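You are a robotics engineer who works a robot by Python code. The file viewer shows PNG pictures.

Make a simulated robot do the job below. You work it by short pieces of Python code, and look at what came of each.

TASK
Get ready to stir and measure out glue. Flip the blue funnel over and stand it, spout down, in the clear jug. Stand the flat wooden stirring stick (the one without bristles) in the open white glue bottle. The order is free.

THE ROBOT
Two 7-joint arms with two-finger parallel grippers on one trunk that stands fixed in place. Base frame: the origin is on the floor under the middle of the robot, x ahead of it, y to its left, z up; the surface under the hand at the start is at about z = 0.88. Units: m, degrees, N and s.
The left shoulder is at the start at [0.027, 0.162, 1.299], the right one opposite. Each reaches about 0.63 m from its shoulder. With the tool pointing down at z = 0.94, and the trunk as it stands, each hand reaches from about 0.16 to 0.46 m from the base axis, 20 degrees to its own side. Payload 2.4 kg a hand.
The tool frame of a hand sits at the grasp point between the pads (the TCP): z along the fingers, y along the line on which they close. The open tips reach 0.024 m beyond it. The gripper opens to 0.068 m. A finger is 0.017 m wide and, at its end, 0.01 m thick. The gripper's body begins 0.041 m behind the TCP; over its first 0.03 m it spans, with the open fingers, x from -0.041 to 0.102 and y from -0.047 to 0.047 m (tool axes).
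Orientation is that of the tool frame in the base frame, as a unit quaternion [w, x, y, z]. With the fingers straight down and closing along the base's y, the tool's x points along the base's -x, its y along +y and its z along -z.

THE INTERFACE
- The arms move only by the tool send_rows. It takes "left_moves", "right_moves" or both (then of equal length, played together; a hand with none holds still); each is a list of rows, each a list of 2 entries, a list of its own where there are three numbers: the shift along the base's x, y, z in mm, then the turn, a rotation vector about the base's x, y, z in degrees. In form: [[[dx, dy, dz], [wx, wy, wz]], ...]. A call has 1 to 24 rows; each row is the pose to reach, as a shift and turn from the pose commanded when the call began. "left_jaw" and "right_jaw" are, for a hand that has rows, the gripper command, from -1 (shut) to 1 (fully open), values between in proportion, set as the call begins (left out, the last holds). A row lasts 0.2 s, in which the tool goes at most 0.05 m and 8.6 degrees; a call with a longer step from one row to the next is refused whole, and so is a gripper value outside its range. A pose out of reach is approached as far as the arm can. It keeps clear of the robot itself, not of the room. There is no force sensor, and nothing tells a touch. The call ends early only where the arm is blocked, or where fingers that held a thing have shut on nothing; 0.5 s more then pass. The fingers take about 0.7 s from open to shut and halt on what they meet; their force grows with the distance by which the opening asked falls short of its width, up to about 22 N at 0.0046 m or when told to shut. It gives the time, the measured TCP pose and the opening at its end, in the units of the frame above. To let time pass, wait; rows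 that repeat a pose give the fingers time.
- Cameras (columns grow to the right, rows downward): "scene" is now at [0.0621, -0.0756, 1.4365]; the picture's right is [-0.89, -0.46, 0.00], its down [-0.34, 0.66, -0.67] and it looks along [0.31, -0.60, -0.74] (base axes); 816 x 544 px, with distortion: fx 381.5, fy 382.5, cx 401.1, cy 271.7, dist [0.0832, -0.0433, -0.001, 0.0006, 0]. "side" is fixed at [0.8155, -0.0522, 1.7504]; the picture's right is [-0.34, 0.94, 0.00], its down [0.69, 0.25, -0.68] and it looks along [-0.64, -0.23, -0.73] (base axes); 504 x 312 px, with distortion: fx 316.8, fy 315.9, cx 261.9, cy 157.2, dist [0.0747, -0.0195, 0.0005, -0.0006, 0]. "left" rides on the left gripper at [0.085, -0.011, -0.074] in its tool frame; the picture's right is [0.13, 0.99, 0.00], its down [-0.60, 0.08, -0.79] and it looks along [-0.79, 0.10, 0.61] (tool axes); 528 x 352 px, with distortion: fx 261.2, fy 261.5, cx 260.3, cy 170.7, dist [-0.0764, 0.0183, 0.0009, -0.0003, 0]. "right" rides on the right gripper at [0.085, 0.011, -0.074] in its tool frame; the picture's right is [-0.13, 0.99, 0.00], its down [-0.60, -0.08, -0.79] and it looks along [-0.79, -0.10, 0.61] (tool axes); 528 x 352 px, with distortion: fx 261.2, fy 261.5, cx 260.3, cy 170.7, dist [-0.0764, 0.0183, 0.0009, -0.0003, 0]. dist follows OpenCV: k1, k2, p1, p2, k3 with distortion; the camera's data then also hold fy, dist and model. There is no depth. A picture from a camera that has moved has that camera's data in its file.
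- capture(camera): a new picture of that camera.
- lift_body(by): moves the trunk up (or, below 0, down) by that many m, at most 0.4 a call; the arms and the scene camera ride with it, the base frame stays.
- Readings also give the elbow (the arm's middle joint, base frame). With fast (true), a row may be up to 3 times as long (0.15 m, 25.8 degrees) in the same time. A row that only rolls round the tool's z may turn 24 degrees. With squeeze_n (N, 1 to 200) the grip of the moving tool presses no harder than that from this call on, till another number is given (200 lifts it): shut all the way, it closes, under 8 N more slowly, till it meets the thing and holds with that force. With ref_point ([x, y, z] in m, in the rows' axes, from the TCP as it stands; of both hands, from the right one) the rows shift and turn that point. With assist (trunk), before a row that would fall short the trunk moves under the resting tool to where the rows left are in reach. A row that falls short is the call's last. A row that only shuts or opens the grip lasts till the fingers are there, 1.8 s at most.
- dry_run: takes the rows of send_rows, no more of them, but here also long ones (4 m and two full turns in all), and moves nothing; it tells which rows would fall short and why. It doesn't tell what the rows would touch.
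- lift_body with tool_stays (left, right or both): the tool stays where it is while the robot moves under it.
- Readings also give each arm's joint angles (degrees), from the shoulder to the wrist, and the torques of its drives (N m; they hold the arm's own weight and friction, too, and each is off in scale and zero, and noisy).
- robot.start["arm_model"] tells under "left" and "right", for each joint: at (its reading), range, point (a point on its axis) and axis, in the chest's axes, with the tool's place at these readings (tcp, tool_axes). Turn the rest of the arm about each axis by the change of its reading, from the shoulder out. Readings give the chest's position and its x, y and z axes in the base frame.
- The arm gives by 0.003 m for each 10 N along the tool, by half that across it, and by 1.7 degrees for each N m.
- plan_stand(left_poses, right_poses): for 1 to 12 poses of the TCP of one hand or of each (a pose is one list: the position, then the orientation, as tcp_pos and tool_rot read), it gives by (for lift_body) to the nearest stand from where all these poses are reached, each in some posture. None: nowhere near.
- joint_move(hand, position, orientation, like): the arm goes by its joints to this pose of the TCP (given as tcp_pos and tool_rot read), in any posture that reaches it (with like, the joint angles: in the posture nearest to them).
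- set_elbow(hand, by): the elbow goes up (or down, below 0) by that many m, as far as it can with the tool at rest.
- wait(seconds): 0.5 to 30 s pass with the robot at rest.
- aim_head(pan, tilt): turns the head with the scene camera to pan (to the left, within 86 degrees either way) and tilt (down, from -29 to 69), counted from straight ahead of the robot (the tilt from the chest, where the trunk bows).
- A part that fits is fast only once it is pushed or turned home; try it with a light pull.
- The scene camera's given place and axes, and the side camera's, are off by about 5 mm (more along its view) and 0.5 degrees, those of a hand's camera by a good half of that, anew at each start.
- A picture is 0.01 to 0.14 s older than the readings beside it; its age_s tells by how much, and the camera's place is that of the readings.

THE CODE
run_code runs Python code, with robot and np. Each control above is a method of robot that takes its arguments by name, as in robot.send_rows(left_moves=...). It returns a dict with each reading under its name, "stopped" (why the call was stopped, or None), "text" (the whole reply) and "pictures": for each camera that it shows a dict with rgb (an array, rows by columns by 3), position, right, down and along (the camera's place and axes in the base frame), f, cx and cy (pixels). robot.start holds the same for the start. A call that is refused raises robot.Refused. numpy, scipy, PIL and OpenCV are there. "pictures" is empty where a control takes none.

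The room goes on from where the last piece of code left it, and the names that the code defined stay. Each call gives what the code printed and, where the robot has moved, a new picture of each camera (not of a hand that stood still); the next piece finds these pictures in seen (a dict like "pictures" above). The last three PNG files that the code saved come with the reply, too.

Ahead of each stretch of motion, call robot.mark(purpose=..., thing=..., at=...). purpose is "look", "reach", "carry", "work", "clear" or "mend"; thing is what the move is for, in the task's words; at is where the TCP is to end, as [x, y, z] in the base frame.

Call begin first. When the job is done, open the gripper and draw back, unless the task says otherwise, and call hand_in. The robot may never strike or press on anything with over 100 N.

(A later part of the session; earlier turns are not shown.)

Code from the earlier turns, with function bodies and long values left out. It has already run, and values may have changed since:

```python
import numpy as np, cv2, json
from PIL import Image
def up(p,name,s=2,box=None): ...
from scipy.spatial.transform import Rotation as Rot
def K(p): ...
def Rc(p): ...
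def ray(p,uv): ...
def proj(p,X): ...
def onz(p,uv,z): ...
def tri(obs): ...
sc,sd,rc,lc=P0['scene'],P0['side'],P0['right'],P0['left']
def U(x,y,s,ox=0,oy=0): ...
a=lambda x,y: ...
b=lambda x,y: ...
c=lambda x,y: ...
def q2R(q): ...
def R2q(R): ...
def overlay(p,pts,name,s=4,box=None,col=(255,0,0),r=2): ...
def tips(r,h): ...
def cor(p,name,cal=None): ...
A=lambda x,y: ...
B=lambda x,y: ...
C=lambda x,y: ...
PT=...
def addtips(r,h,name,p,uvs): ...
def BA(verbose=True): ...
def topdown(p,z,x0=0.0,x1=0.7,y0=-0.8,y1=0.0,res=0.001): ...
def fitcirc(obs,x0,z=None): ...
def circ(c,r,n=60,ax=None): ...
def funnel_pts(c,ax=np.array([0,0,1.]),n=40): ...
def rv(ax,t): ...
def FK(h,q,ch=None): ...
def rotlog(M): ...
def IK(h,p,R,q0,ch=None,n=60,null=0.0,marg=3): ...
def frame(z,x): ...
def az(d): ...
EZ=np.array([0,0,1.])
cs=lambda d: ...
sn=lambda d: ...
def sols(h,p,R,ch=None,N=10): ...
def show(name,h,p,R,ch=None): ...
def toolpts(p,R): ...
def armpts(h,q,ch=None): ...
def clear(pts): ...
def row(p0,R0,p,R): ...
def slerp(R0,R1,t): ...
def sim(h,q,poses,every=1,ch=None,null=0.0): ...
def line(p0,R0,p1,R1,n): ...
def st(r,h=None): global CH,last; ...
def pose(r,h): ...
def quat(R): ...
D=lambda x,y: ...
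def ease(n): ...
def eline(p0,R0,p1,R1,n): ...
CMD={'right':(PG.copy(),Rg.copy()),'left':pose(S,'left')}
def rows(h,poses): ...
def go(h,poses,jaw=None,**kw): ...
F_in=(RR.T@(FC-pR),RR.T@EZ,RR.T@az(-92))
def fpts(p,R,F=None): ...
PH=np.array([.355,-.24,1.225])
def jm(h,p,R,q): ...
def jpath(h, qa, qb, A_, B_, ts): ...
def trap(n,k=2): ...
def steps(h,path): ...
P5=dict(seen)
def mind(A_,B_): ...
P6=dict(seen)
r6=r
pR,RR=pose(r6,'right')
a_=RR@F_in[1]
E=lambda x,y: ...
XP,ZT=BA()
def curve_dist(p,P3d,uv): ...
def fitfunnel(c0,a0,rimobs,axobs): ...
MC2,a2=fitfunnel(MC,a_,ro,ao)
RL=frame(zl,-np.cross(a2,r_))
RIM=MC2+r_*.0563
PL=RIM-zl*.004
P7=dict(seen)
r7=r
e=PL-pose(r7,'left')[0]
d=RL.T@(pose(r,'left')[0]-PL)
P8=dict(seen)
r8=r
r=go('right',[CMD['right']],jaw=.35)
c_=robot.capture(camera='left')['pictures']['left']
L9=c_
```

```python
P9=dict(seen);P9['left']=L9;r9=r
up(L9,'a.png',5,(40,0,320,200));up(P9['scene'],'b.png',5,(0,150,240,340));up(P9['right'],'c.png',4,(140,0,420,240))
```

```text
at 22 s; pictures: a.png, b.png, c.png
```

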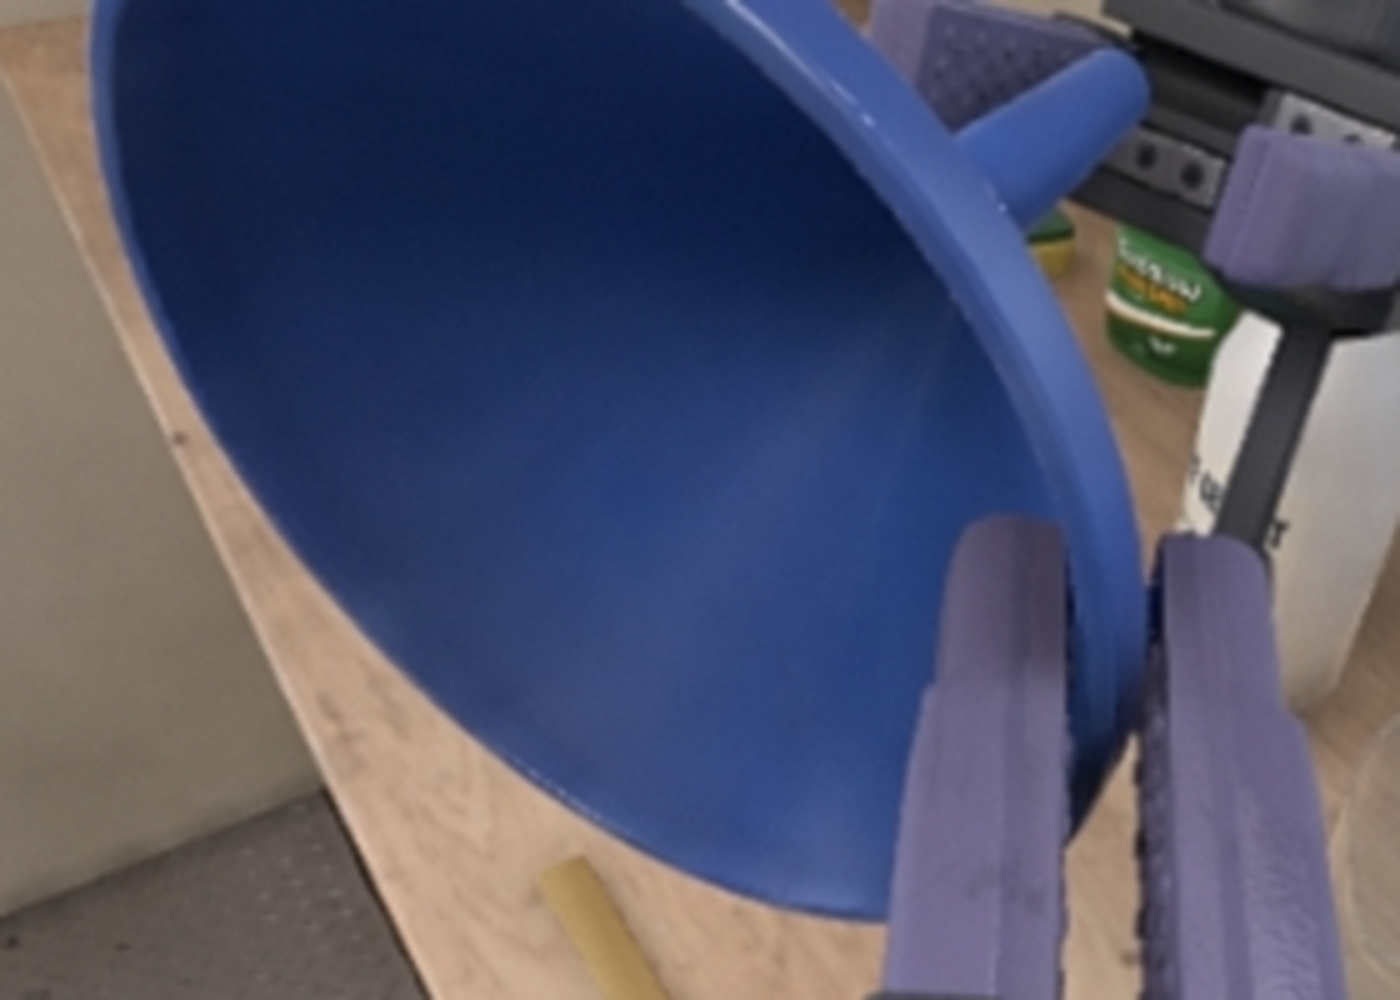

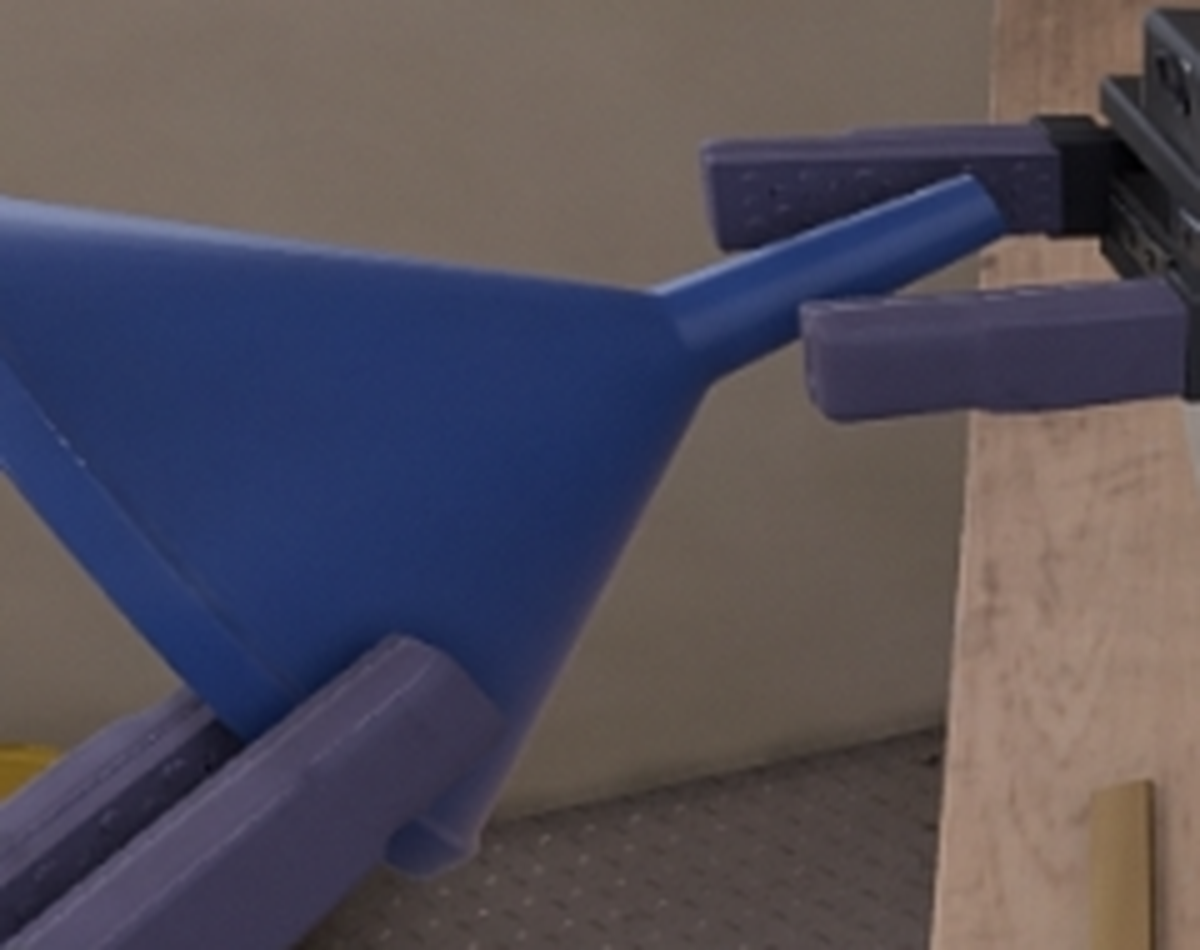

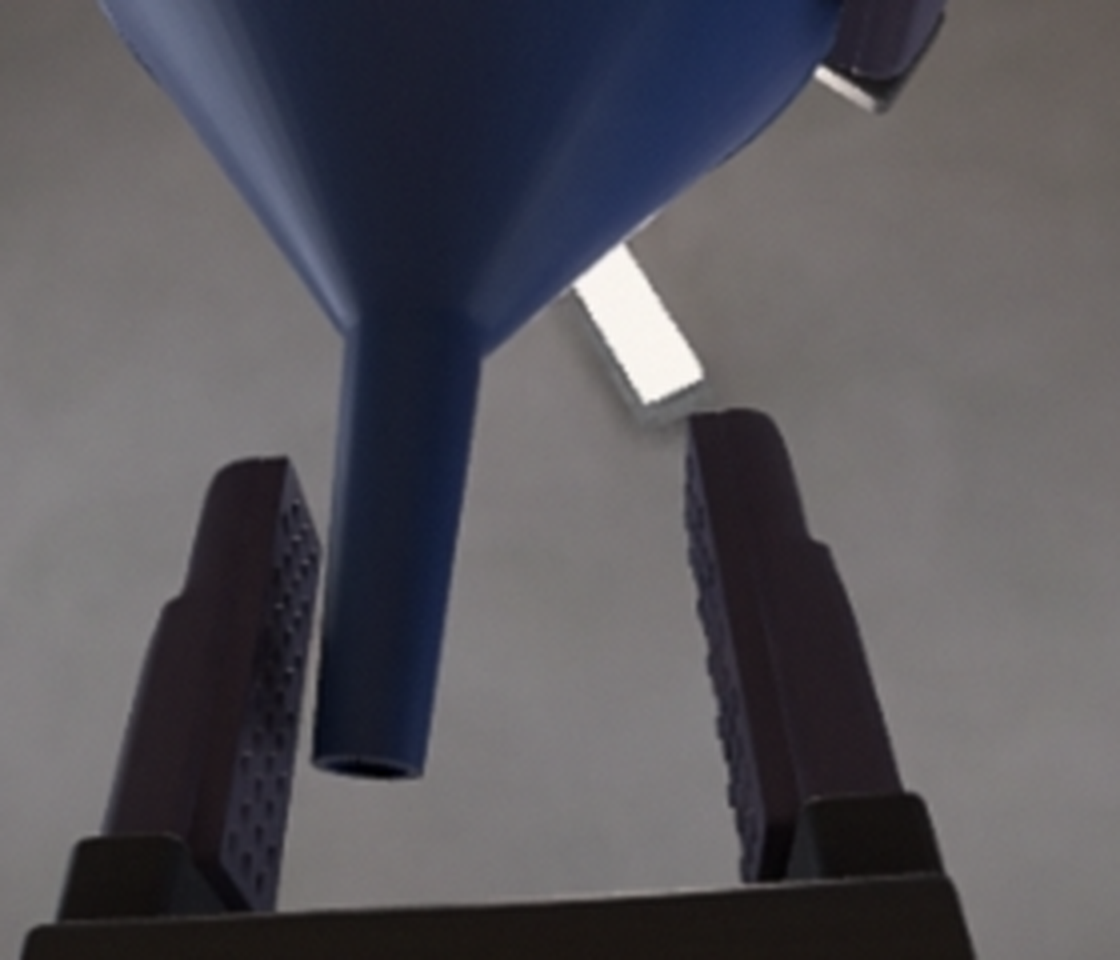

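```python
l9,s9,c9=cor(L9,'left'),cor(P9['scene'],'scene'),cor(P9['right'],'right')
ro=[(l9,U(x,y,5,40,0),0,.057) for x,y in[(90,60),(130,280),(260,510),(440,715),(650,860),(850,920)]]+[(l9,U(x,y,5,40,0),.006,.057) for x,y in[(850,20),(1040,265),(1125,465)]]
ro+=[(s9,U(x,y,5,0,150),0,.057) for x,y in[(5,470),(110,605),(230,730)]]
ao=[(s9,U(990,202,5,0,150),.125),(s9,U(684,339,5,0,150),.0735),(c9,U(368,767,4,140,0),.125),(l9,U(1112,90,5,40,0),.125)]
MC3,a3=fitfunnel(MC2+[.003,.007,0],Rot.from_rotvec([0,0,.12]).apply(a2),ro,ao);print(MC3,a3)
pL,RLm=pose(r9,'left');tb=Rot.align_vectors([a3],[a_])[0].apply(RR@F_in[2])
F_L=(RLm.T@(MC3-pL),RLm.T@a3,RLm.T@tb);print(F_L)
# jug again, with corrected cameras and the left camera
sc1,sd1=cor(sc,'scene'),cor(sd,'side');lc6=cor(P6['left'],'left')
jo=[(sc1,U(x,y,6,310,290)) for x,y in[(228,155),(300,112),(400,92),(492,104),(558,126),(688,340),(660,450),(585,522),(520,562),(400,592),(330,588),(263,567)]]+[(sd1,U(x,y,10,220,130)) for x,y in[(130,320),(150,265),(185,232),(145,395),(215,460),(495,270),(515,340),(490,410)]]+[(lc6,U(x,y,4,100,0)) for x,y in[(880,503),(940,492),(1032,517),(1132,650),(1090,707),(1010,718),(932,695)]]
JG,e=fitcirc(jo,[.2,-.3,.06,1.02]);print('jug rim',JG,e)
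JC=np.array([JG[0],JG[1],JG[3]])
def left_for(mc,ax,aa):
    rt=-F_L[0];Mt=frame(F_L[1],rt);Mw=frame(ax,az(aa));R=Mw@Mt.T;return mc-R@F_L[0],R
aa=88
PHv,RF=left_for(JC+[0,0,.055],-EZ,aa);print(PHv,RF[:,2],RF[:,0],'tab az',np.degrees(np.arctan2(*(RF@F_L[2])[1::-1])))
tip_t=F_L[0]+F_L[1]*.125
def bez(P,t):
    P=[np.array(p,float) for p in P]
    while len(P)>1:P=[a*(1-t)+b*t for a,b in zip(P,P[1:])]
    return P[0]
N=22;ts=trap(N);pL=CMD['left'][0]
sm=lambda t,a,b:np.clip((t-a)/(b-a),0,1)
LP=[(bez([pL,pL+[-.01,.06,.04],[.23,-.13,1.2],PHv+[0,.01,.09],PHv],t),slerp(RL,RF,sm(t,.1,.95))) for t in ts]
qr=np.array(r9['right_joint angles']);PW=np.array([.465,-.395,1.17]);RW=frame([.82,-.12,-.56],[-.5,.25,-.8])
qw,ok=IK('right',PW,RW,[45,75,-60,80,35,-20,60]);print(qw.round(),ok)
tr=np.r_[trap(15),np.ones(N-15)];RP=jpath('right',qr,qw,CMD['right'],(PW,RW),tr)
RP=[(p+np.array([0,-.01,-.02])*np.sin(np.pi*t**.6),R) for (p,R),t in zip(RP,tr)]
print(steps('left',LP),steps('right',RP))
def dense_f(p,R,F):
    c=p+R@F[0];ax=R@F[1]
    return [(x,.001) for h,rr_ in[(0,.057),(.025,.043),(.05,.025)] for x in circ(c+ax*h,rr_,16,ax)]+[(c+ax*h,.0085) for h in(.075,.09,.105,.12)]+[(c+R@F[2]*.07,.008)]
def jugdist(pts): return round(min(np.hypot(np.linalg.norm(p[:2]-JC[:2])-.06,max(0,p[2]-JC[2]))-r for p,r in pts),3)
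q1,q2=np.array(r9['left_joint angles']),qr
for (p,R),(p2,R2) in zip(LP,RP):
    q1,o1=IK('left',p,R,q1);q2,o2=IK('right',p2,R2,q2);A2=toolpts(p2,R2)+armpts('right',q2)[-7:];fp=dense_f(p,R,F_L)
    print((p+R@tip_t).round(3),q1.round(),o1,o2,'f-right',mind(fp,A2),'L-R',mind(armpts('left',q1),A2),'jug',jugdist(fp),clear(A2))
print(robot.dry_run(left_moves=rows('left',LP),right_moves=rows('right',RP))['text'])
```

```text
[ 0.1  0.9  0.1  0.4  0.4  0.2  0.1  0.1  0.1  1.2  0.   0.7 -1.6  1.9
 -0.8  0.3 -0.8  2.  -0.5  0.5] dR -7.592838504548664e-06
[ 0.39763227 -0.1404353   1.22368533] [-0.27833634 -0.9604498  -0.00806635]
(array([-0.00098767, -0.05113035,  0.0286373 ]), array([-0.00185005,  0.41428927,  0.91014338]), array([ 0.84774619, -0.48209092,  0.22116676]))
jug rim [ 0.2099 -0.3021  0.0594  1.024 ] [-1.1 -0.  -0.3 -1.3 -0.7 -1.   0.3 -1.2 -0.8 -0.1  0.1 -0.1 -0.2  1.3
  1.2 -0.4  0.8 -0.6 -0.5  0.7  0.5  0.2  0.1  2.   0.5 -0.2  0.7]
[ 0.21193842 -0.24372721  1.08388312] [-0.02307529 -0.41365028 -0.91014338] [-0.99866408  0.05163942  0.00185005] tab az -150.92757148623141
[ 63.  75. -63.  87.  58. -37.  41.] True
(np.float64(0.017), np.float64(6.5)) (np.float64(0.025), np.float64(7.5))
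[ 0.362 -0.256  1.226] [ 75.  29. -87. 106.  -8.   6. -97.] True True f-right 0.018 L-R 0.066 jug 0.218 ('jug', np.float64(0.068))
[ 0.359 -0.249  1.231] [ 76.  31. -87. 108.  -8.   5. -97.] True True f-right -0.004 L-R 0.089 jug 0.221 ('jug', np.float64(0.071))
[ 0.352 -0.243  1.233] [ 77.  33. -88. 110.  -8.   5. -96.] True True f-right 0.01 L-R 0.102 jug 0.222 ('neck', np.float64(0.074))
[ 0.336 -0.241  1.227] [ 82.  34. -91. 110.  -9.   9. -97.] True True f-right 0.037 L-R 0.12 jug 0.212 ('neck', np.float64(0.077))
[ 0.32  -0.241  1.219] [ 87.  34. -95. 111. -11.  11. -97.] True True f-right 0.06 L-R 0.14 jug 0.199 ('neck', np.float64(0.081))
[ 0.304 -0.243  1.209] [ 91.  33. -98. 111. -13.  13. -98.] True True f-right 0.079 L-R 0.162 jug 0.185 ('neck', np.float64(0.086))
[ 0.287 -0.246  1.196] [  94.   31. -101.  111.  -15.   14.  -98.] True True f-right 0.091 L-R 0.175 jug 0.17 ('neck', np.float64(0.093))
[ 0.272 -0.25   1.183] [  98.   28. -104.  111.  -17.   14.  -99.] True True f-right 0.087 L-R 0.179 jug 0.154 ('neck', np.float64(0.1))
[ 0.257 -0.255  1.168] [ 102.   25. -107.  111.  -19.   14.  -99.] True True f-right 0.086 L-R 0.171 jug 0.138 ('bottle', np.float64(0.107))
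[ 0.244 -0.261  1.152] [ 105.   21. -110.  111.  -21.   14.  -99.] True True f-right 0.092 L-R 0.152 jug 0.123 ('bottle', np.float64(0.103))
[ 0.232 -0.267  1.136] [ 108.   16. -112.  110.  -23.   14.  -99.] True True f-right 0.094 L-R 0.134 jug 0.108 ('bottle', np.float64(0.101))
[ 0.221 -0.273  1.119] [ 111.   11. -114.  108.  -24.   14.  -99.] True True f-right 0.076 L-R 0.119 jug 0.093 ('bottle', np.float64(0.1))
[ 0.213 -0.28   1.102] [ 114.    5. -116.  106.  -25.   14.  -99.] True True f-right 0.065 L-R 0.098 jug 0.08 ('bottle', np.float64(0.102))
[ 0.206 -0.285  1.084] [ 117.   -1. -117.  104.  -27.   14.  -99.] True True f-right 0.055 L-R 0.078 jug 0.068 ('bottle', np.float64(0.104))
[ 0.202 -0.291  1.066] [ 119.   -7. -119.  100.  -28.   15.  -99.] True True f-right 0.055 L-R 0.062 jug 0.057 ('bottle', np.float64(0.102))
[ 0.2   -0.295  1.048] [ 121.  -13. -120.   97.  -29.   16.  -99.] True True f-right 0.056 L-R 0.051 jug 0.047 ('bottle', np.float64(0.102))
[ 0.199 -0.298  1.03 ] [ 122.  -18. -121.   93.  -30.   18.  -99.] True True f-right 0.058 L-R 0.046 jug 0.042 ('bottle', np.float64(0.102))
[ 0.201 -0.3    1.012] [ 115.  -20. -116.   89.  -56.   26.  -83.] True True f-right 0.06 L-R 0.042 jug 0.043 ('bottle', np.float64(0.102))
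[ 0.204 -0.301  0.994] [ 102.  -20. -107.   85.  -80.   42.  -76.] True True f-right 0.063 L-R 0.04 jug 0.046 ('bottle', np.float64(0.102))
[ 0.209 -0.299  0.975] [  78.  -20.  -90.   82. -107.   67.  -80.] False True f-right 0.068 L-R 0.049 jug 0.039 ('bottle', np.float64(0.102))
[ 0.21  -0.301  0.961] [  69.  -20.  -86.   81. -115.   73.  -83.] False True f-right 0.072 L-R 0.062 jug 0.035 ('bottle', np.float64(0.102))
[ 0.21  -0.302  0.954] [  66.  -20.  -85.   80. -118.   74.  -84.] False True f-right 0.075 L-R 0.068 jug 0.033 ('bottle', np.float64(0.102))
every row is in reach
at 22 s; pictures: scene, side
```

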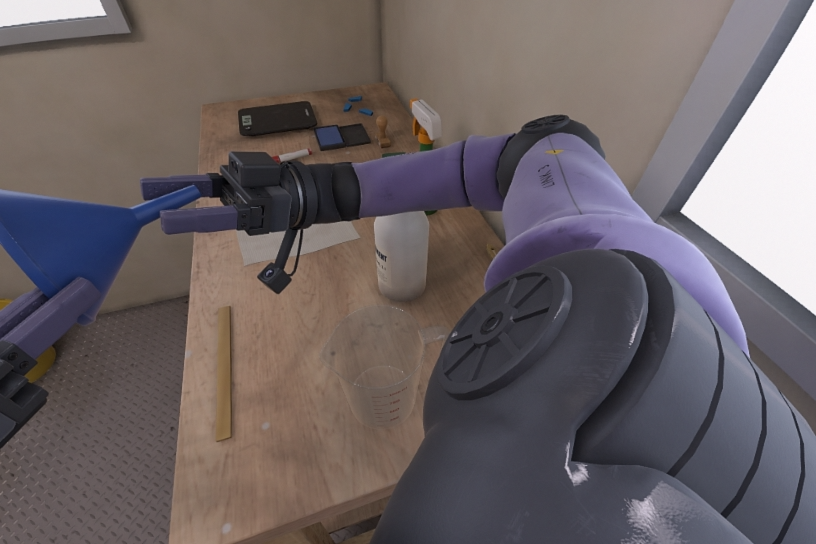

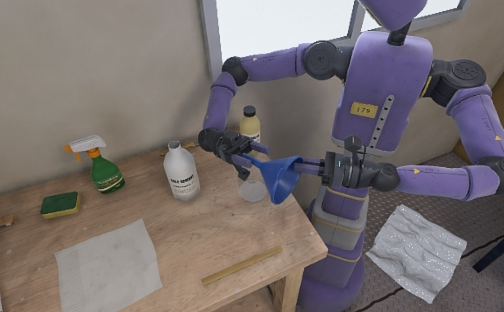

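```python
aa=90;TL=11
axT=-EZ*cs(TL)-az(aa)*sn(TL)
print('far side lower?',axT)
def grip_side(p,R): return tips({'left_tool_rot':quat(R),'left_tcp_pos':p,'left_grip_width':.007},'left')
for ax_ in(axT,-EZ*cs(TL)+az(aa)*sn(TL),-EZ):
    p,R=left_for(JC+[0,0,.055],ax_,aa);T=grip_side(p,R)
    print(ax_.round(2),p.round(3),R[:,2].round(2),'lowest tip',T[:,2].min().round(3),'tab',(p+R@(F_L[0]+F_L[2]*.06)).round(3),IK('left',p,R,[70,-18,-95,82,-115,55,-75],marg=0))
```

```text
far side lower? [-1.16836813e-17 -1.90808995e-01 -9.81627183e-01]
[-0.   -0.19 -0.98] [ 0.21  -0.244  1.073] [-0.01 -0.58 -0.81] lowest tip 1.045 tab [ 0.159 -0.332  1.085] (array([  71.59696585,  -15.6613725 ,  -95.41190091,   86.17519601,
       -117.75664431,   54.38385865,  -75.21329721]), True)
[ 0.    0.19 -0.98] [ 0.21  -0.246  1.095] [-0.01 -0.23 -0.97] lowest tip 1.068 tab [ 0.159 -0.332  1.073] (array([  65.90347116,  -23.        ,  -78.61251633,   75.62084331,
       -120.53061513,   88.60716473,  -80.31528481]), np.False_)
[-0. -0. -1.] [ 0.21  -0.244  1.084] [-0.01 -0.41 -0.91] lowest tip 1.056 tab [ 0.159 -0.333  1.079] (array([  76.76443442,  -22.66220959,  -93.65796465,   78.43642333,
       -108.52011789,   65.3233722 ,  -78.25216992]), True)
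at 22 s; pictures: none, as the robot has not moved
```

```python
TL=2.5;axT=-EZ*cs(TL)-az(aa)*sn(TL)
PHv,RF=left_for(JC+[0,0,.055],axT,aa)
N=24;ts=trap(N,1)
LP=[(bez([pL,pL+[0,.07,.06],[.23,-.11,1.19],PHv+[0,.012,.08],PHv],t),slerp(RL,RF,sm(t,.12,1))) for t in ts]
PW=np.array([.465,-.41,1.19]);qw,ok=IK('right',PW,RW,[55,80,-62,85,50,-35,45]);print(qw.round(),ok)
tr=np.r_[0,0,trap(15),np.ones(N-17)];RP=jpath('right',qr,qw,CMD['right'],(PW,RW),tr)
print(steps('left',LP),steps('right',RP))
q1,q2=np.array(r9['left_joint angles']),qr;M_=[]
for (p,R),(p2,R2) in zip(LP,RP):
    q1,o1=IK('left',p,R,q1,marg=0);q2,o2=IK('right',p2,R2,q2);A2=toolpts(p2,R2)+armpts('right',q2)[-7:];fp=dense_f(p,R,F_L)
    M_.append([mind(fp,A2),mind(armpts('left',q1),A2),jugdist(fp),clear(A2)[1]])
M_=np.array(M_);print(M_.T)
t=robot.dry_run(left_moves=rows('left',LP),right_moves=rows('right',RP))['text'];print(t)
assert t.startswith('every') and M_.min()>.012
robot.mark(purpose='carry',thing='blue funnel',at=(PHv-[0,0,.027]).tolist())
r=robot.send_rows(left_moves=rows('left',LP),right_moves=rows('right',RP));st(r)
if r['stopped'] or 'short' in r['text']: print(r['text'])
else: CMD['left']=LP[-1];CMD['right']=RP[-1]
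print((pose(r,'left')[0]-PHv)*1000,(pose(r,'right')[0]-PW)*1000)
```

```text
[ 64.  75. -58.  83.  64. -40.  33.] True
(np.float64(0.016), np.float64(5.4)) (np.float64(0.026), np.float64(8.1))
[[ 0.011  0.017  0.007 -0.009  0.023  0.052  0.071  0.086  0.096  0.097
   0.103  0.114  0.098  0.087  0.079  0.073  0.07   0.067  0.07   0.07
   0.072  0.077  0.085  0.091]
 [ 0.06   0.07   0.082  0.095  0.106  0.125  0.149  0.169  0.178  0.179
   0.162  0.146  0.131  0.118  0.099  0.082  0.068  0.059  0.054  0.052
   0.048  0.05   0.057  0.065]
 [ 0.221  0.227  0.23   0.224  0.214  0.202  0.188  0.174  0.158  0.143
   0.127  0.112  0.098  0.085  0.073  0.064  0.055  0.048  0.041  0.039
   0.039  0.041  0.037  0.032]
 [ 0.071  0.071  0.076  0.086  0.091  0.096  0.102  0.108  0.114  0.12
   0.118  0.113  0.11   0.107  0.104  0.104  0.104  0.104  0.104  0.104
   0.104  0.104  0.104  0.104]]
every row is in reach
Traceback (most recent call last):
  File "code31", line 15, in <module>
    assert t.startswith('every') and M_.min()>.012
           ^^^^^^^^^^^^^^^^^^^^^^^^^^^^^^^^^^^^^^^
AssertionError
at 22 s; pictures: scene, side
```

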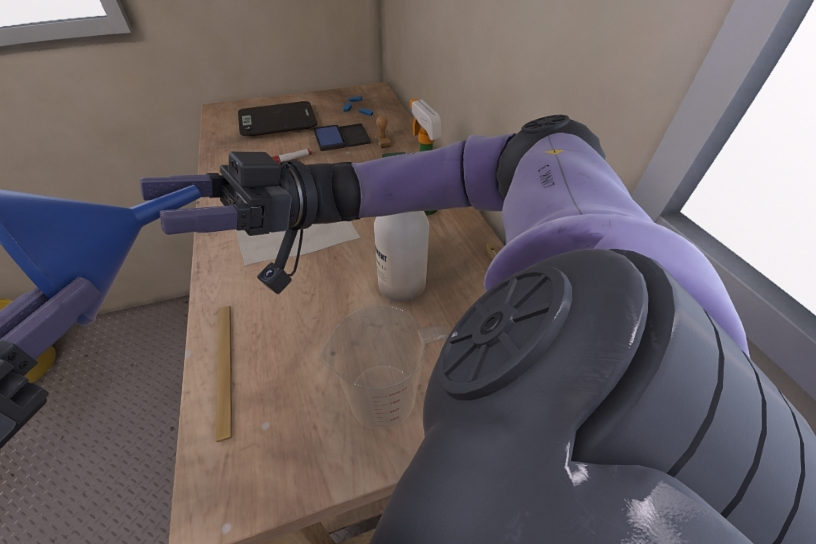

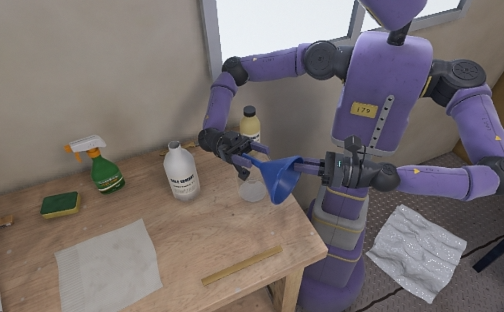

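```python
out=-a3*.055+np.array([0,0,.025]);pO=pL+out
LP=[(pL+out*t,RL) for t in(.2,.62,1)]+[(bez([pO,pO+[-.03,.02,.02],[.22,-.12,1.19],PHv+[0,.012,.08],PHv],t),slerp(RL,RF,sm(t,.02,1))) for t in trap(19,1)]
N=len(LP);tr=np.r_[0,0,0,trap(15),np.ones(N-18)];RP=jpath('right',qr,qw,CMD['right'],(PW,RW),tr)
print(steps('left',LP),steps('right',RP))
def fing(p,R,w): return [(p+R@np.array([0,s*(w/2+.005),z]),.01) for s in(-1,1) for z in np.arange(-.04,.021,.01)]
q1,q2=np.array(r9['left_joint angles']),qr;M_=[]
sub=lambda h,P:[x for a_,b__ in zip([CMD[h]]+P,P) for x in line(*a_,*b__,2)]
for (p,R),(p2,R2) in zip(sub('left',LP),sub('right',RP)):
    q1,o1=IK('left',p,R,q1,marg=0);q2,o2=IK('right',p2,R2,q2);A2=fing(p2,R2,.046)+toolpts(p2,R2)[6:]+armpts('right',q2)[-7:];fp=dense_f(p,R,F_L)
    M_.append([mind(fp,A2),mind(armpts('left',q1),A2),jugdist(fp),clear(A2)[1]])
M_=np.array(M_);print(M_[:16,0],M_[5:].min(0))
t=robot.dry_run(left_moves=rows('left',LP),right_moves=rows('right',RP))['text'];print(t)
assert t.startswith('every') and M_[5:].min()>.012
robot.mark(purpose='carry',thing='blue funnel',at=(PHv-[0,0,.027]).tolist())
r=robot.send_rows(left_moves=rows('left',LP),right_moves=rows('right',RP));st(r)
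if r['stopped'] or 'short' in r['text']: print(r['text'])
else: CMD['left']=LP[-1];CMD['right']=RP[-1]
print((pose(r,'left')[0]-PHv)*1000,(pose(r,'right')[0]-PW)*1000)
```

```text
(np.float64(0.025), np.float64(6.1)) (np.float64(0.026), np.float64(8.1))
[-0.004 -0.004 -0.001  0.001  0.008  0.018  0.02   0.013  0.002  0.008
  0.028  0.047  0.062  0.069  0.078  0.087] [0.002 0.047 0.032 0.071]
every row is in reach
Traceback (most recent call last):
  File "code32", line 14, in <module>
    assert t.startswith('every') and M_[5:].min()>.012
           ^^^^^^^^^^^^^^^^^^^^^^^^^^^^^^^^^^^^^^^^^^^
AssertionError
at 22 s; pictures: scene, side
```

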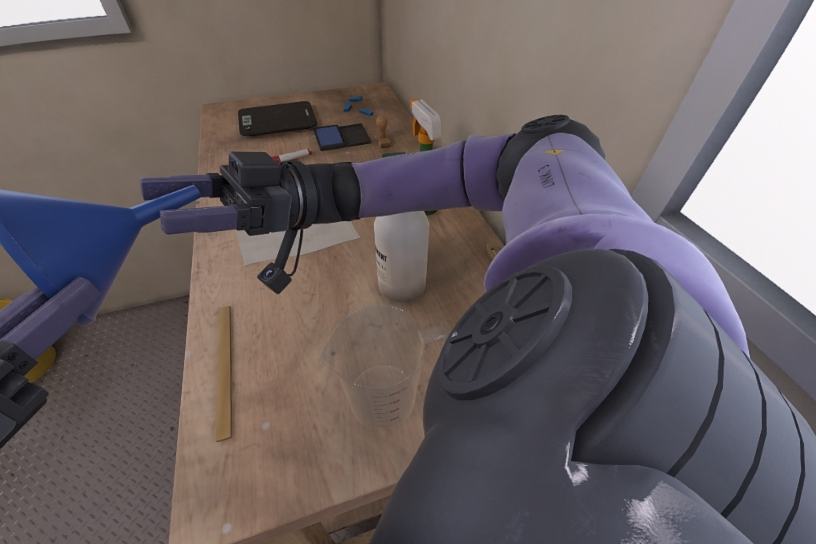

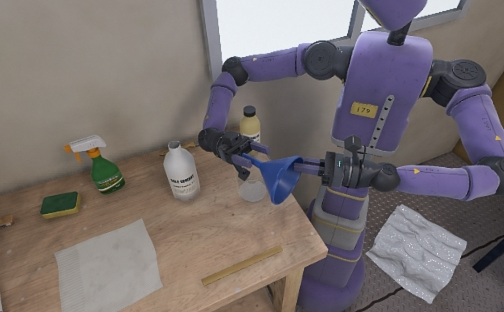

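```python
out=-a3*.068+np.array([-.008,0,.035]);pO=pL+out
LP=[(pL+out*t,RL) for t in(.2,.62,1)]+[(bez([pO,pO+[-.04,.02,.015],[.22,-.12,1.19],PHv+[0,.012,.08],PHv],t),slerp(RL,RF,sm(t,.08,1))) for t in trap(19,1)]
print(steps('left',LP),steps('right',RP))
q1,q2=np.array(r9['left_joint angles']),qr;M_=[]
for (p,R),(p2,R2) in zip(sub('left',LP),sub('right',RP)):
    q1,o1=IK('left',p,R,q1,marg=0);q2,o2=IK('right',p2,R2,q2);A2=fing(p2,R2,.046)+toolpts(p2,R2)[6:]+armpts('right',q2)[-7:];fp=dense_f(p,R,F_L)
    M_.append([mind(fp,A2),mind(armpts('left',q1),A2),jugdist(fp),clear(A2)[1]])
M_=np.array(M_);print(M_[:16,0],M_[5:].min(0))
t=robot.dry_run(left_moves=rows('left',LP),right_moves=rows('right',RP))['text'];print(t)
assert t.startswith('every') and M_[5:].min()>.012
robot.mark(purpose='carry',thing='blue funnel',at=(PHv-[0,0,.027]).tolist())
r=robot.send_rows(left_moves=rows('left',LP),right_moves=rows('right',RP));st(r)
if r['stopped'] or 'short' in r['text']: print(r['text'])
else: CMD['left']=LP[-1];CMD['right']=RP[-1]
print((pose(r,'left')[0]-PHv)*1000,(pose(r,'right')[0]-PW)*1000)
```

```text
(np.float64(0.032), np.float64(6.5)) (np.float64(0.026), np.float64(8.1))
[-0.003 -0.001  0.002  0.01   0.022  0.033  0.028  0.024  0.02   0.024
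  0.037  0.056  0.073  0.081  0.089  0.098] [0.02  0.047 0.032 0.071]
every row is in reach
t 26.4 stopped None chest [0.0114, -0.0058, 1.3012]
left [0.2111, -0.2444, 1.0802] [-0.004, 0.005, 0.972, -0.235] w 0.0069 [92.8, -23.0, -107.9, 82.6, -95.3, 45.8, -71.1] elbow [0.2372, 0.0458, 1.2962]
right [0.4652, -0.4092, 1.19] [0.469, 0.143, 0.872, 0.01] w 0.0461 [77.4, 77.9, -76.2, 86.6, 63.7, -36.9, 38.7] elbow [0.0995, -0.3916, 1.2887]
[ 1.2        -0.86578262 -1.13073528] [0.2 0.8 0. ]
at 26 s; pictures: scene, right, left, side
```

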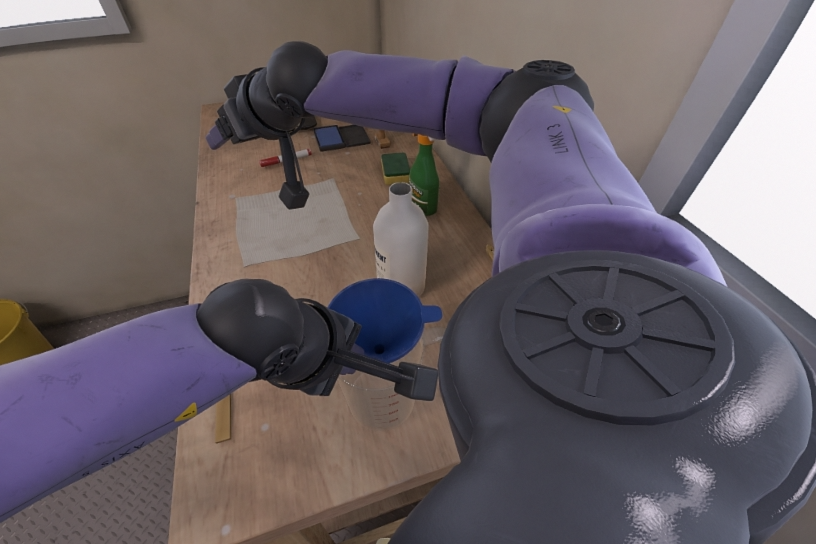

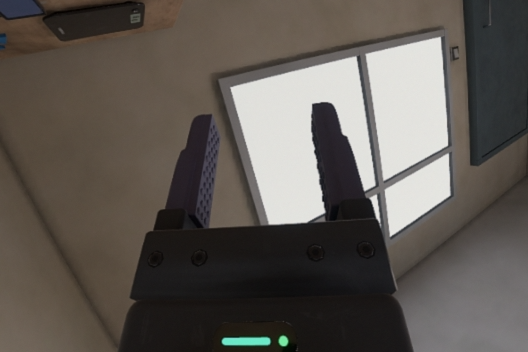

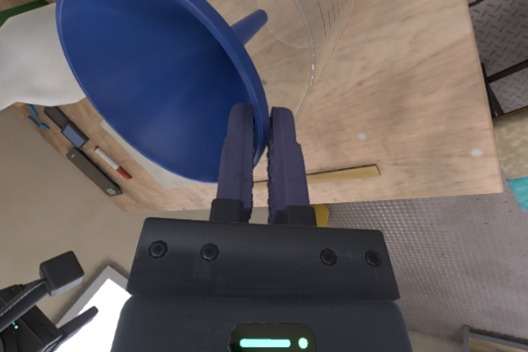

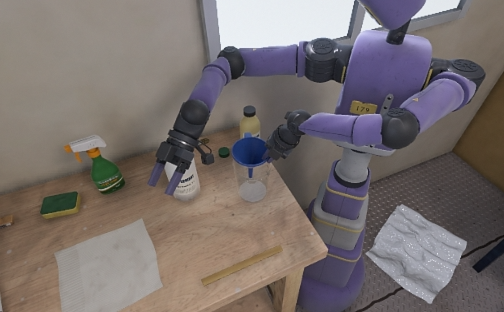

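```python
P10=dict(seen);r10=r
p,R=pose(r10,'left');mc=p+R@F_L[0];ax=R@F_L[1];print(mc,ax,mc-JC,tips(r10,'left').round(4))
pts=np.vstack([funnel_pts(mc,ax),circ(JC,JG[2],50),[XP[k] for k in('sn1','sn2','T_s1')]])
overlay(cor(P10['left'],'left'),pts,'a.png',4,(40,0,420,220))
overlay(cor(P10['side'],'side'),pts,'b.png',10,(215,120,300,210))
up(P10['left'],'c.png',7,(240,0,420,190))
```

```text
[ 0.21139678 -0.30297305  1.07808036] [-0.00411789 -0.04724158 -0.99887501] [ 0.00149678 -0.00087305  0.05408036] [[ 0.2193 -0.2585  1.0604]
 [ 0.2193 -0.2674  1.065 ]
 [ 0.2023 -0.2583  1.0605]
 [ 0.2023 -0.2672  1.065 ]
 [ 0.2194 -0.2524  1.0572]
 [ 0.2195 -0.2435  1.0527]
 [ 0.2024 -0.2522  1.0573]
 [ 0.2025 -0.2433  1.0528]]
at 26 s; pictures: a.png, b.png, c.png
```

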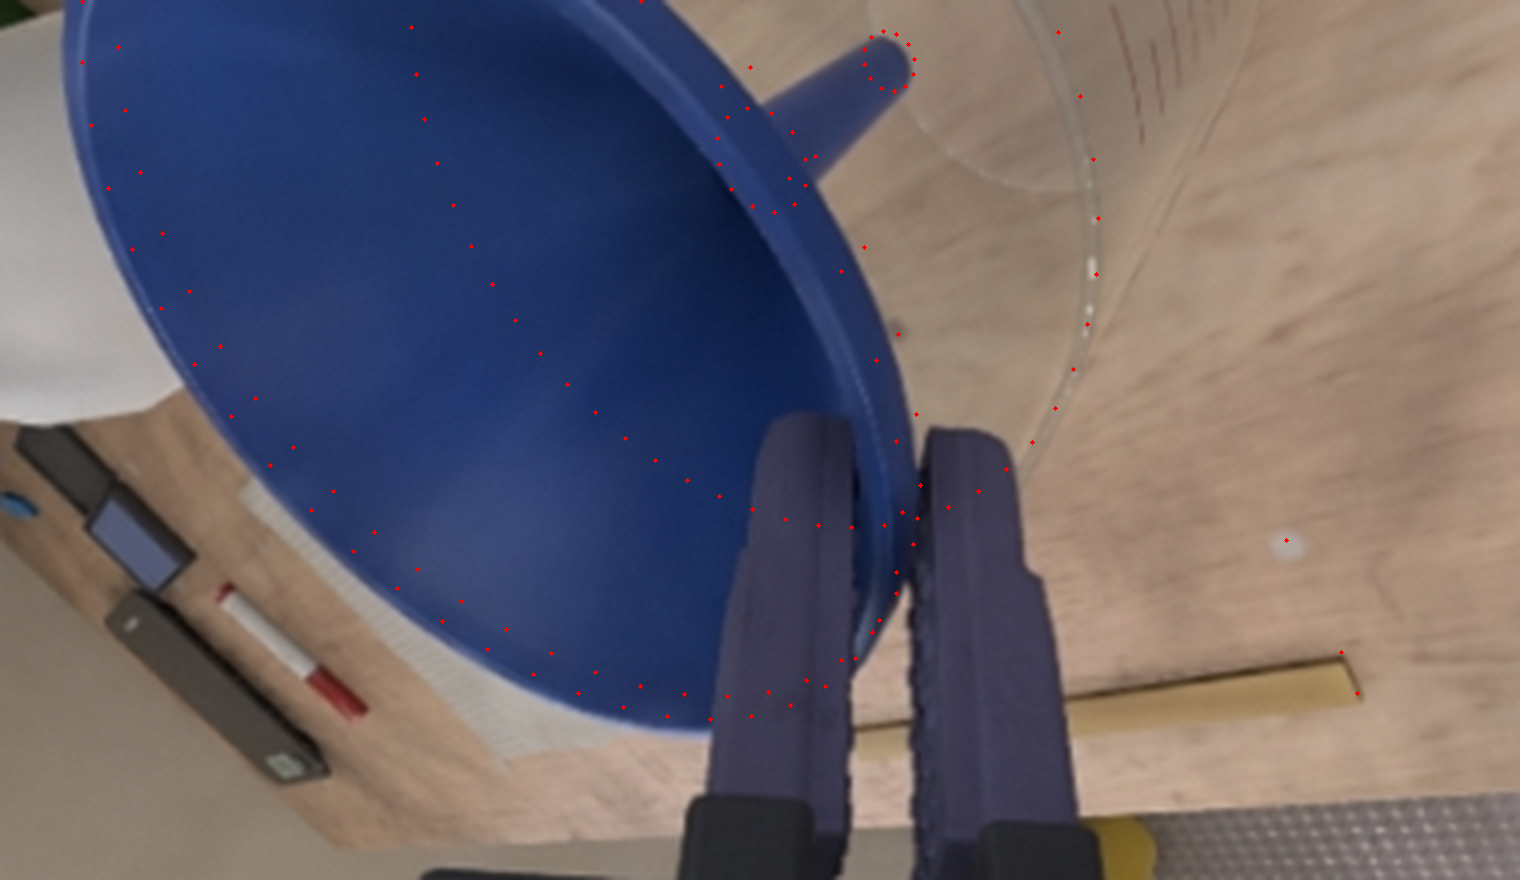

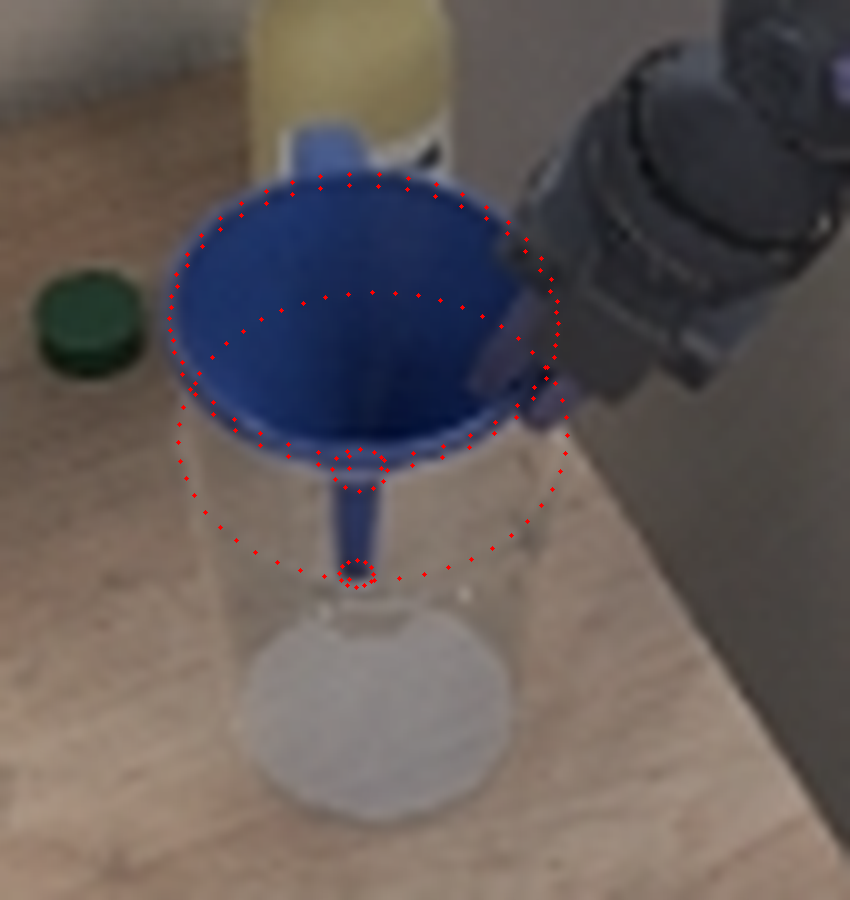

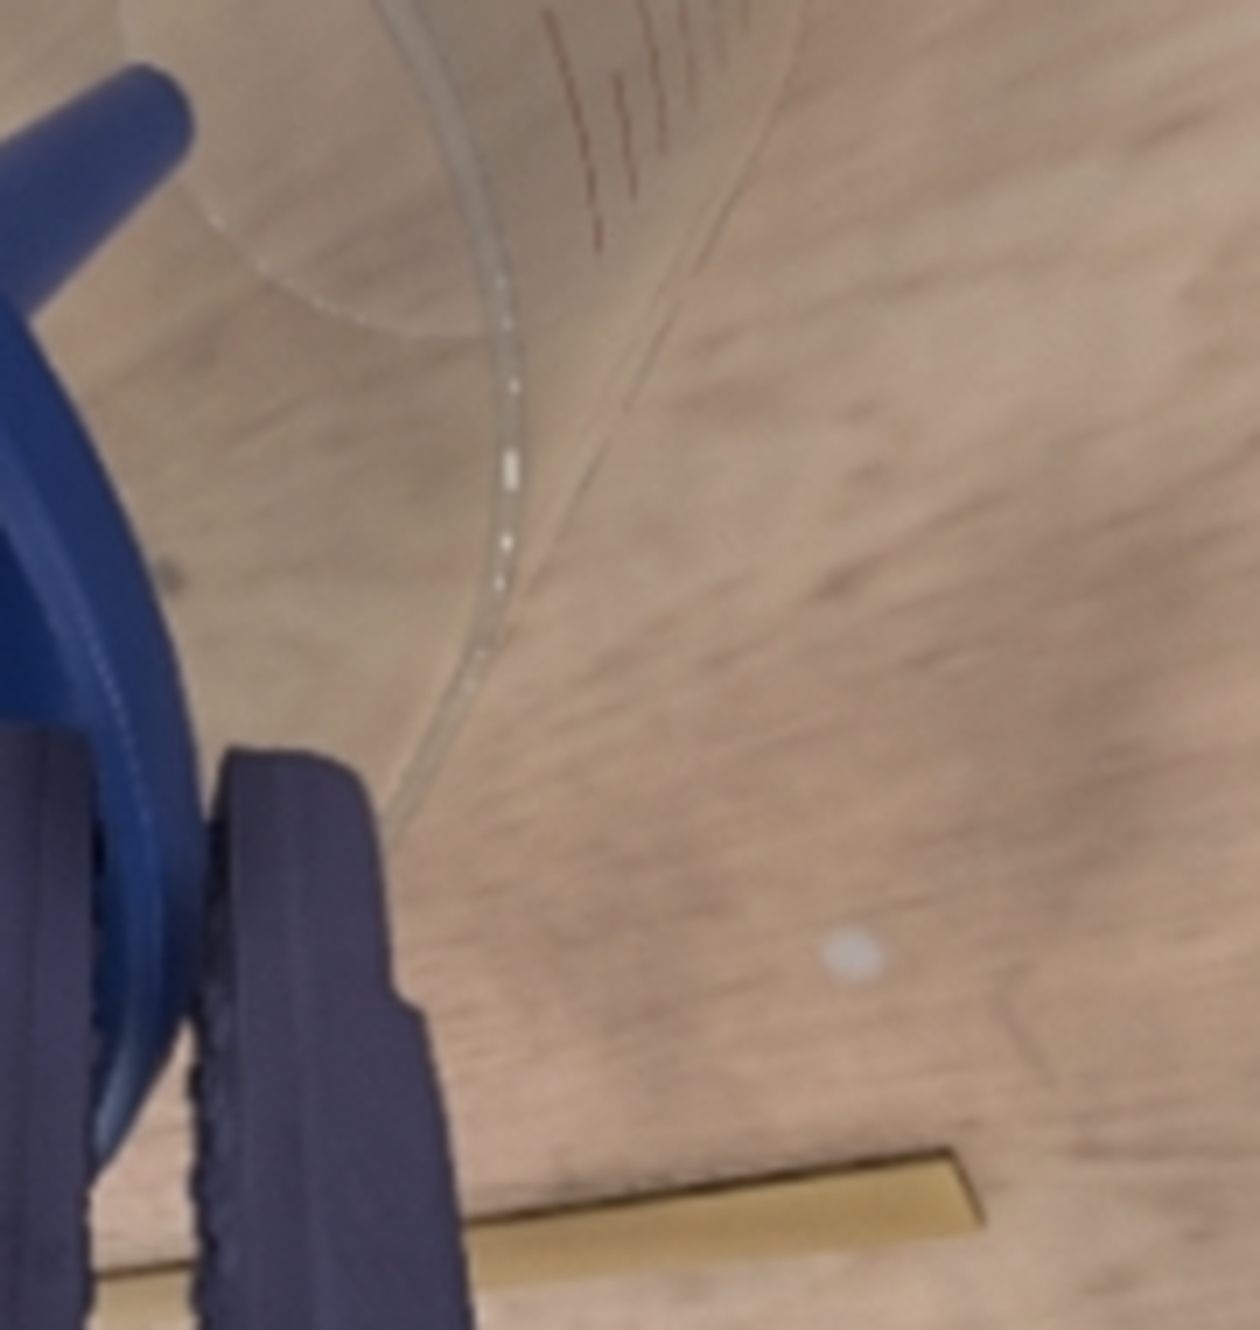

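```python
PRl=PHv+np.array([-.001,0,-.023])
path=eline(PHv,RF,PRl,RF,3)
t=robot.dry_run(left_moves=rows('left',path))['text'];print(t);assert t.startswith('every')
robot.mark(purpose='carry',thing='blue funnel',at=PRl.tolist())
r=go('left',path);print(tips(r,'left')[:,2].min())
robot.mark(purpose='clear',thing='blue funnel',at=PRl.tolist())
r=go('left',[CMD['left']],jaw=-.45)
```

```text
every row is in reach
t 27.5 stopped None chest [0.0119, -0.0035, 1.2997]
left [0.209, -0.2442, 1.0589] [-0.004, 0.005, 0.972, -0.235] w 0.0069 [87.0, -23.1, -108.8, 81.0, -100.5, 46.4, -71.1] elbow [0.2351, 0.0461, 1.2741]
err mm [ 0.1 -0.7  0.6] deg [-0.2  0.2  0.3]
1.0313605879706014
t 28.5 stopped None chest [0.0119, -0.0035, 1.2997]
left [0.2085, -0.2439, 1.0596] [-0.004, 0.005, 0.972, -0.234] w 0.0189 [87.1, -22.9, -108.7, 81.1, -100.3, 46.4, -71.2] elbow [0.2351, 0.0461, 1.2741]
err mm [-0.4 -0.4  1.3] deg [-0.1  0.2  0.3]
at 29 s; pictures: scene, left, side
```

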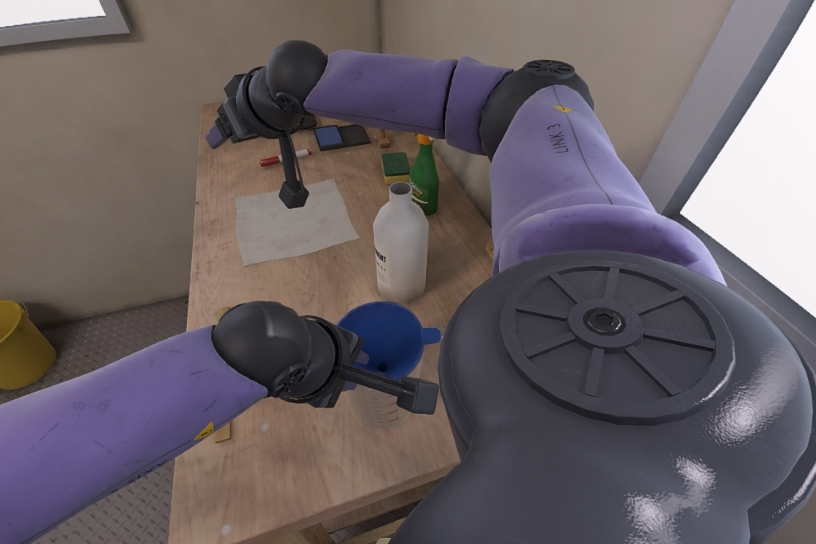

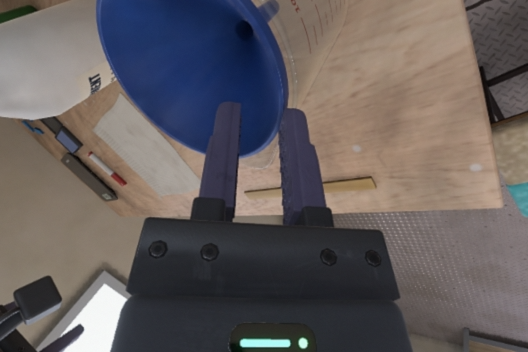

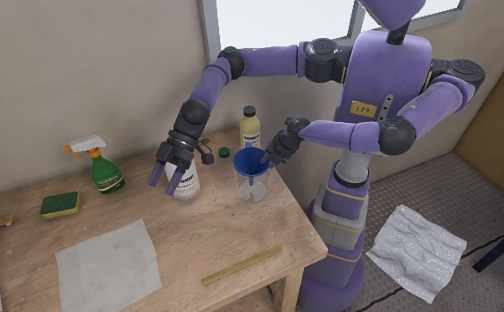

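```python
P11=dict(seen);r11=r
up(P11['left'],'a.png',4,(40,0,420,220))
PT['sn1'].append(('left',P10['left'],U(950,1156,7,240,0)));PT['sn2'].append(('left',P10['left'],U(981,1227,7,240,0)));PT['T_s1'].append(('left',P10['left'],U(854,956,7,240,0)));PT['T_s2'].append(('left',P10['left'],U(168,576,7,240,0)))
XP,ZT=BA(False);print(ZT,{k:XP[k].round(4) for k in('sn1','sn2','sf1','sf2','mouth')})
SN=(XP['sn1']+XP['sn2'])/2;SF=(XP['sf1']+XP['sf2'])/2;u=(SF-SN)*[1,1,0];SL=np.linalg.norm(u);u/=SL;print(SL,np.degrees(np.arctan2(u[1],u[0])))
RS=frame(-EZ,-u);GS=np.r_[(SN+u*.0095)[:2],ZT+.0243]
qs,ok=IK('right',GS,RS,[50,28,-70,61,57,-71,78]);print(qs.round(),ok,clear(armpts('right',qs)))
qs2,ok=IK('right',GS+[0,0,.07],RS,qs);print(qs2.round(),ok,clear(armpts('right',qs2)))
M=XP['mouth']
for h_ in(-75,-55,-35,-15):
    RI=frame(az(h_),EZ)
    for q_ in([50,70,-50,100,-20,-70,-60],[70,85,-70,100,0,-70,-100]):
        q=np.array(q_,float);print(h_)
        for z in(1.35,1.23,1.113):
            q,ok=IK('right',np.r_[(M-az(h_)*.0225)[:2],z],RI,q);print('   ',z,q.round(),ok,FK('right',q)[2][3].round(2),clear(armpts('right',q)[6:]))
```

```text
0.8810966324795751 {'sn1': array([ 0.3674, -0.1553,  0.8833]), 'sn2': array([ 0.3818, -0.1425,  0.8821]), 'sf1': array([ 0.5364, -0.3244,  0.8843]), 'sf2': array([ 0.5478, -0.3098,  0.8862]), 'mouth': array([ 0.2853, -0.5113,  1.099 ])}
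0.23736354400821133 -45.12266135173108
[ 49.  27. -70.  62.  57. -72.  79.] True ('lip', np.float64(0.056))
[ 54.  35. -68.  79.  61. -84.  85.] True ('lip', np.float64(0.094))
-75
    1.35 [  55.   97.  -44.  121.    8. -101.  -97.] True [ 0.03 -0.4   1.32] ('wall', np.float64(0.08))
    1.23 [  43.   94.  -62.  120.   -3. -102.  -71.] True [ 0.04 -0.4   1.3 ] ('wall', np.float64(0.088))
    1.113 [  35.   80.  -72.  104.  -13. -102.  -54.] True [ 0.07 -0.39  1.25] ('bottle', np.float64(0.034))
-75
    1.35 [  76.   96.  -63.  121.    5. -101. -100.] True [ 0.03 -0.4   1.31] ('wall', np.float64(0.081))
    1.23 [  63.   94.  -80.  120.   -4. -102.  -73.] True [ 0.04 -0.4   1.3 ] ('wall', np.float64(0.086))
    1.113 [  52.   80.  -93.  104.  -10. -102.  -51.] True [ 0.08 -0.39  1.26] ('bottle', np.float64(0.034))
-55
    1.35 [ 50. 121. -50. 128.  13. -67. -78.] True [-0.04 -0.38  1.38] ('wall', np.float64(0.048))
    1.23 [ 47. 110. -76. 126. -13. -77. -59.] True [-0.01 -0.4   1.34] ('wall', np.float64(0.057))
    1.113 [ 42.  91. -91. 110. -27. -85. -42.] True [ 0.04 -0.4   1.28] ('bottle', np.float64(0.034))
-55
    1.35 [ 75. 114. -65. 128.  12. -71. -94.] True [-0.04 -0.39  1.33] ('wall', np.float64(0.038))
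    1.23 [ 70. 109. -93. 126. -15. -75. -67.] True [-0.02 -0.4   1.32] ('wall', np.float64(0.047))
    1.113 [  64.   91. -113.  110.  -27.  -85.  -43.] True [ 0.04 -0.4   1.28] ('bottle', np.float64(0.034))
-35
    1.35 [ 51. 134. -62. 123.  -8. -32. -56.] True [-0.08 -0.35  1.41] ('wall', np.float64(0.041))
    1.23 [ 66. 120. -95. 122. -36. -46. -47.] True [-0.06 -0.38  1.34] ('wall', np.float64(0.03))
    1.113 [  70.  101. -123.  105.  -52.  -65.  -28.] True [ 0.   -0.4   1.29] ('bottle', np.float64(0.034))
-35
    1.35 [ 74. 127. -69. 123.  12. -33. -90.] True [-0.09 -0.37  1.34] ('wall', np.float64(0.021))
    1.23 [  99.  124. -111.  122.  -26.  -35.  -72.] True [-0.09 -0.37  1.27] ('wall', np.float64(0.02))
    1.113 [ 100.  108. -144.  105.  -56.  -57.  -35.] True [-0.03 -0.4   1.27] ('bottle', np.float64(0.034))
-15
    1.35 [ 82. 128. -75. 108. -48.   7. -34.] True [-0.1  -0.37  1.33] ('wall', np.float64(0.016))
    1.23 [ 122.  132. -114.  107.  -57.    9.  -52.] True [-0.09 -0.36  1.22] ('wall', np.float64(0.029))
    1.113 [ 146.  144. -133.   91.  -35.   21.  -97.] True [-0.06 -0.32  1.14] ('yellow', np.float64(0.002))
-15
    1.35 [ 75. 129. -73. 108.  10.   5. -89.] True [-0.1  -0.36  1.34] ('wall', np.float64(0.019))
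    1.23 [ 113.  130. -112.  107.   -1.    5. -104.] True [-0.09 -0.36  1.24] ('wall', np.float64(0.022))
    1.113 [ 140.  139. -137.   91.   -9.   18. -118.] True [-0.07 -0.33  1.16] ('yellow', np.float64(0.007))
at 29 s; pictures: a.png
```

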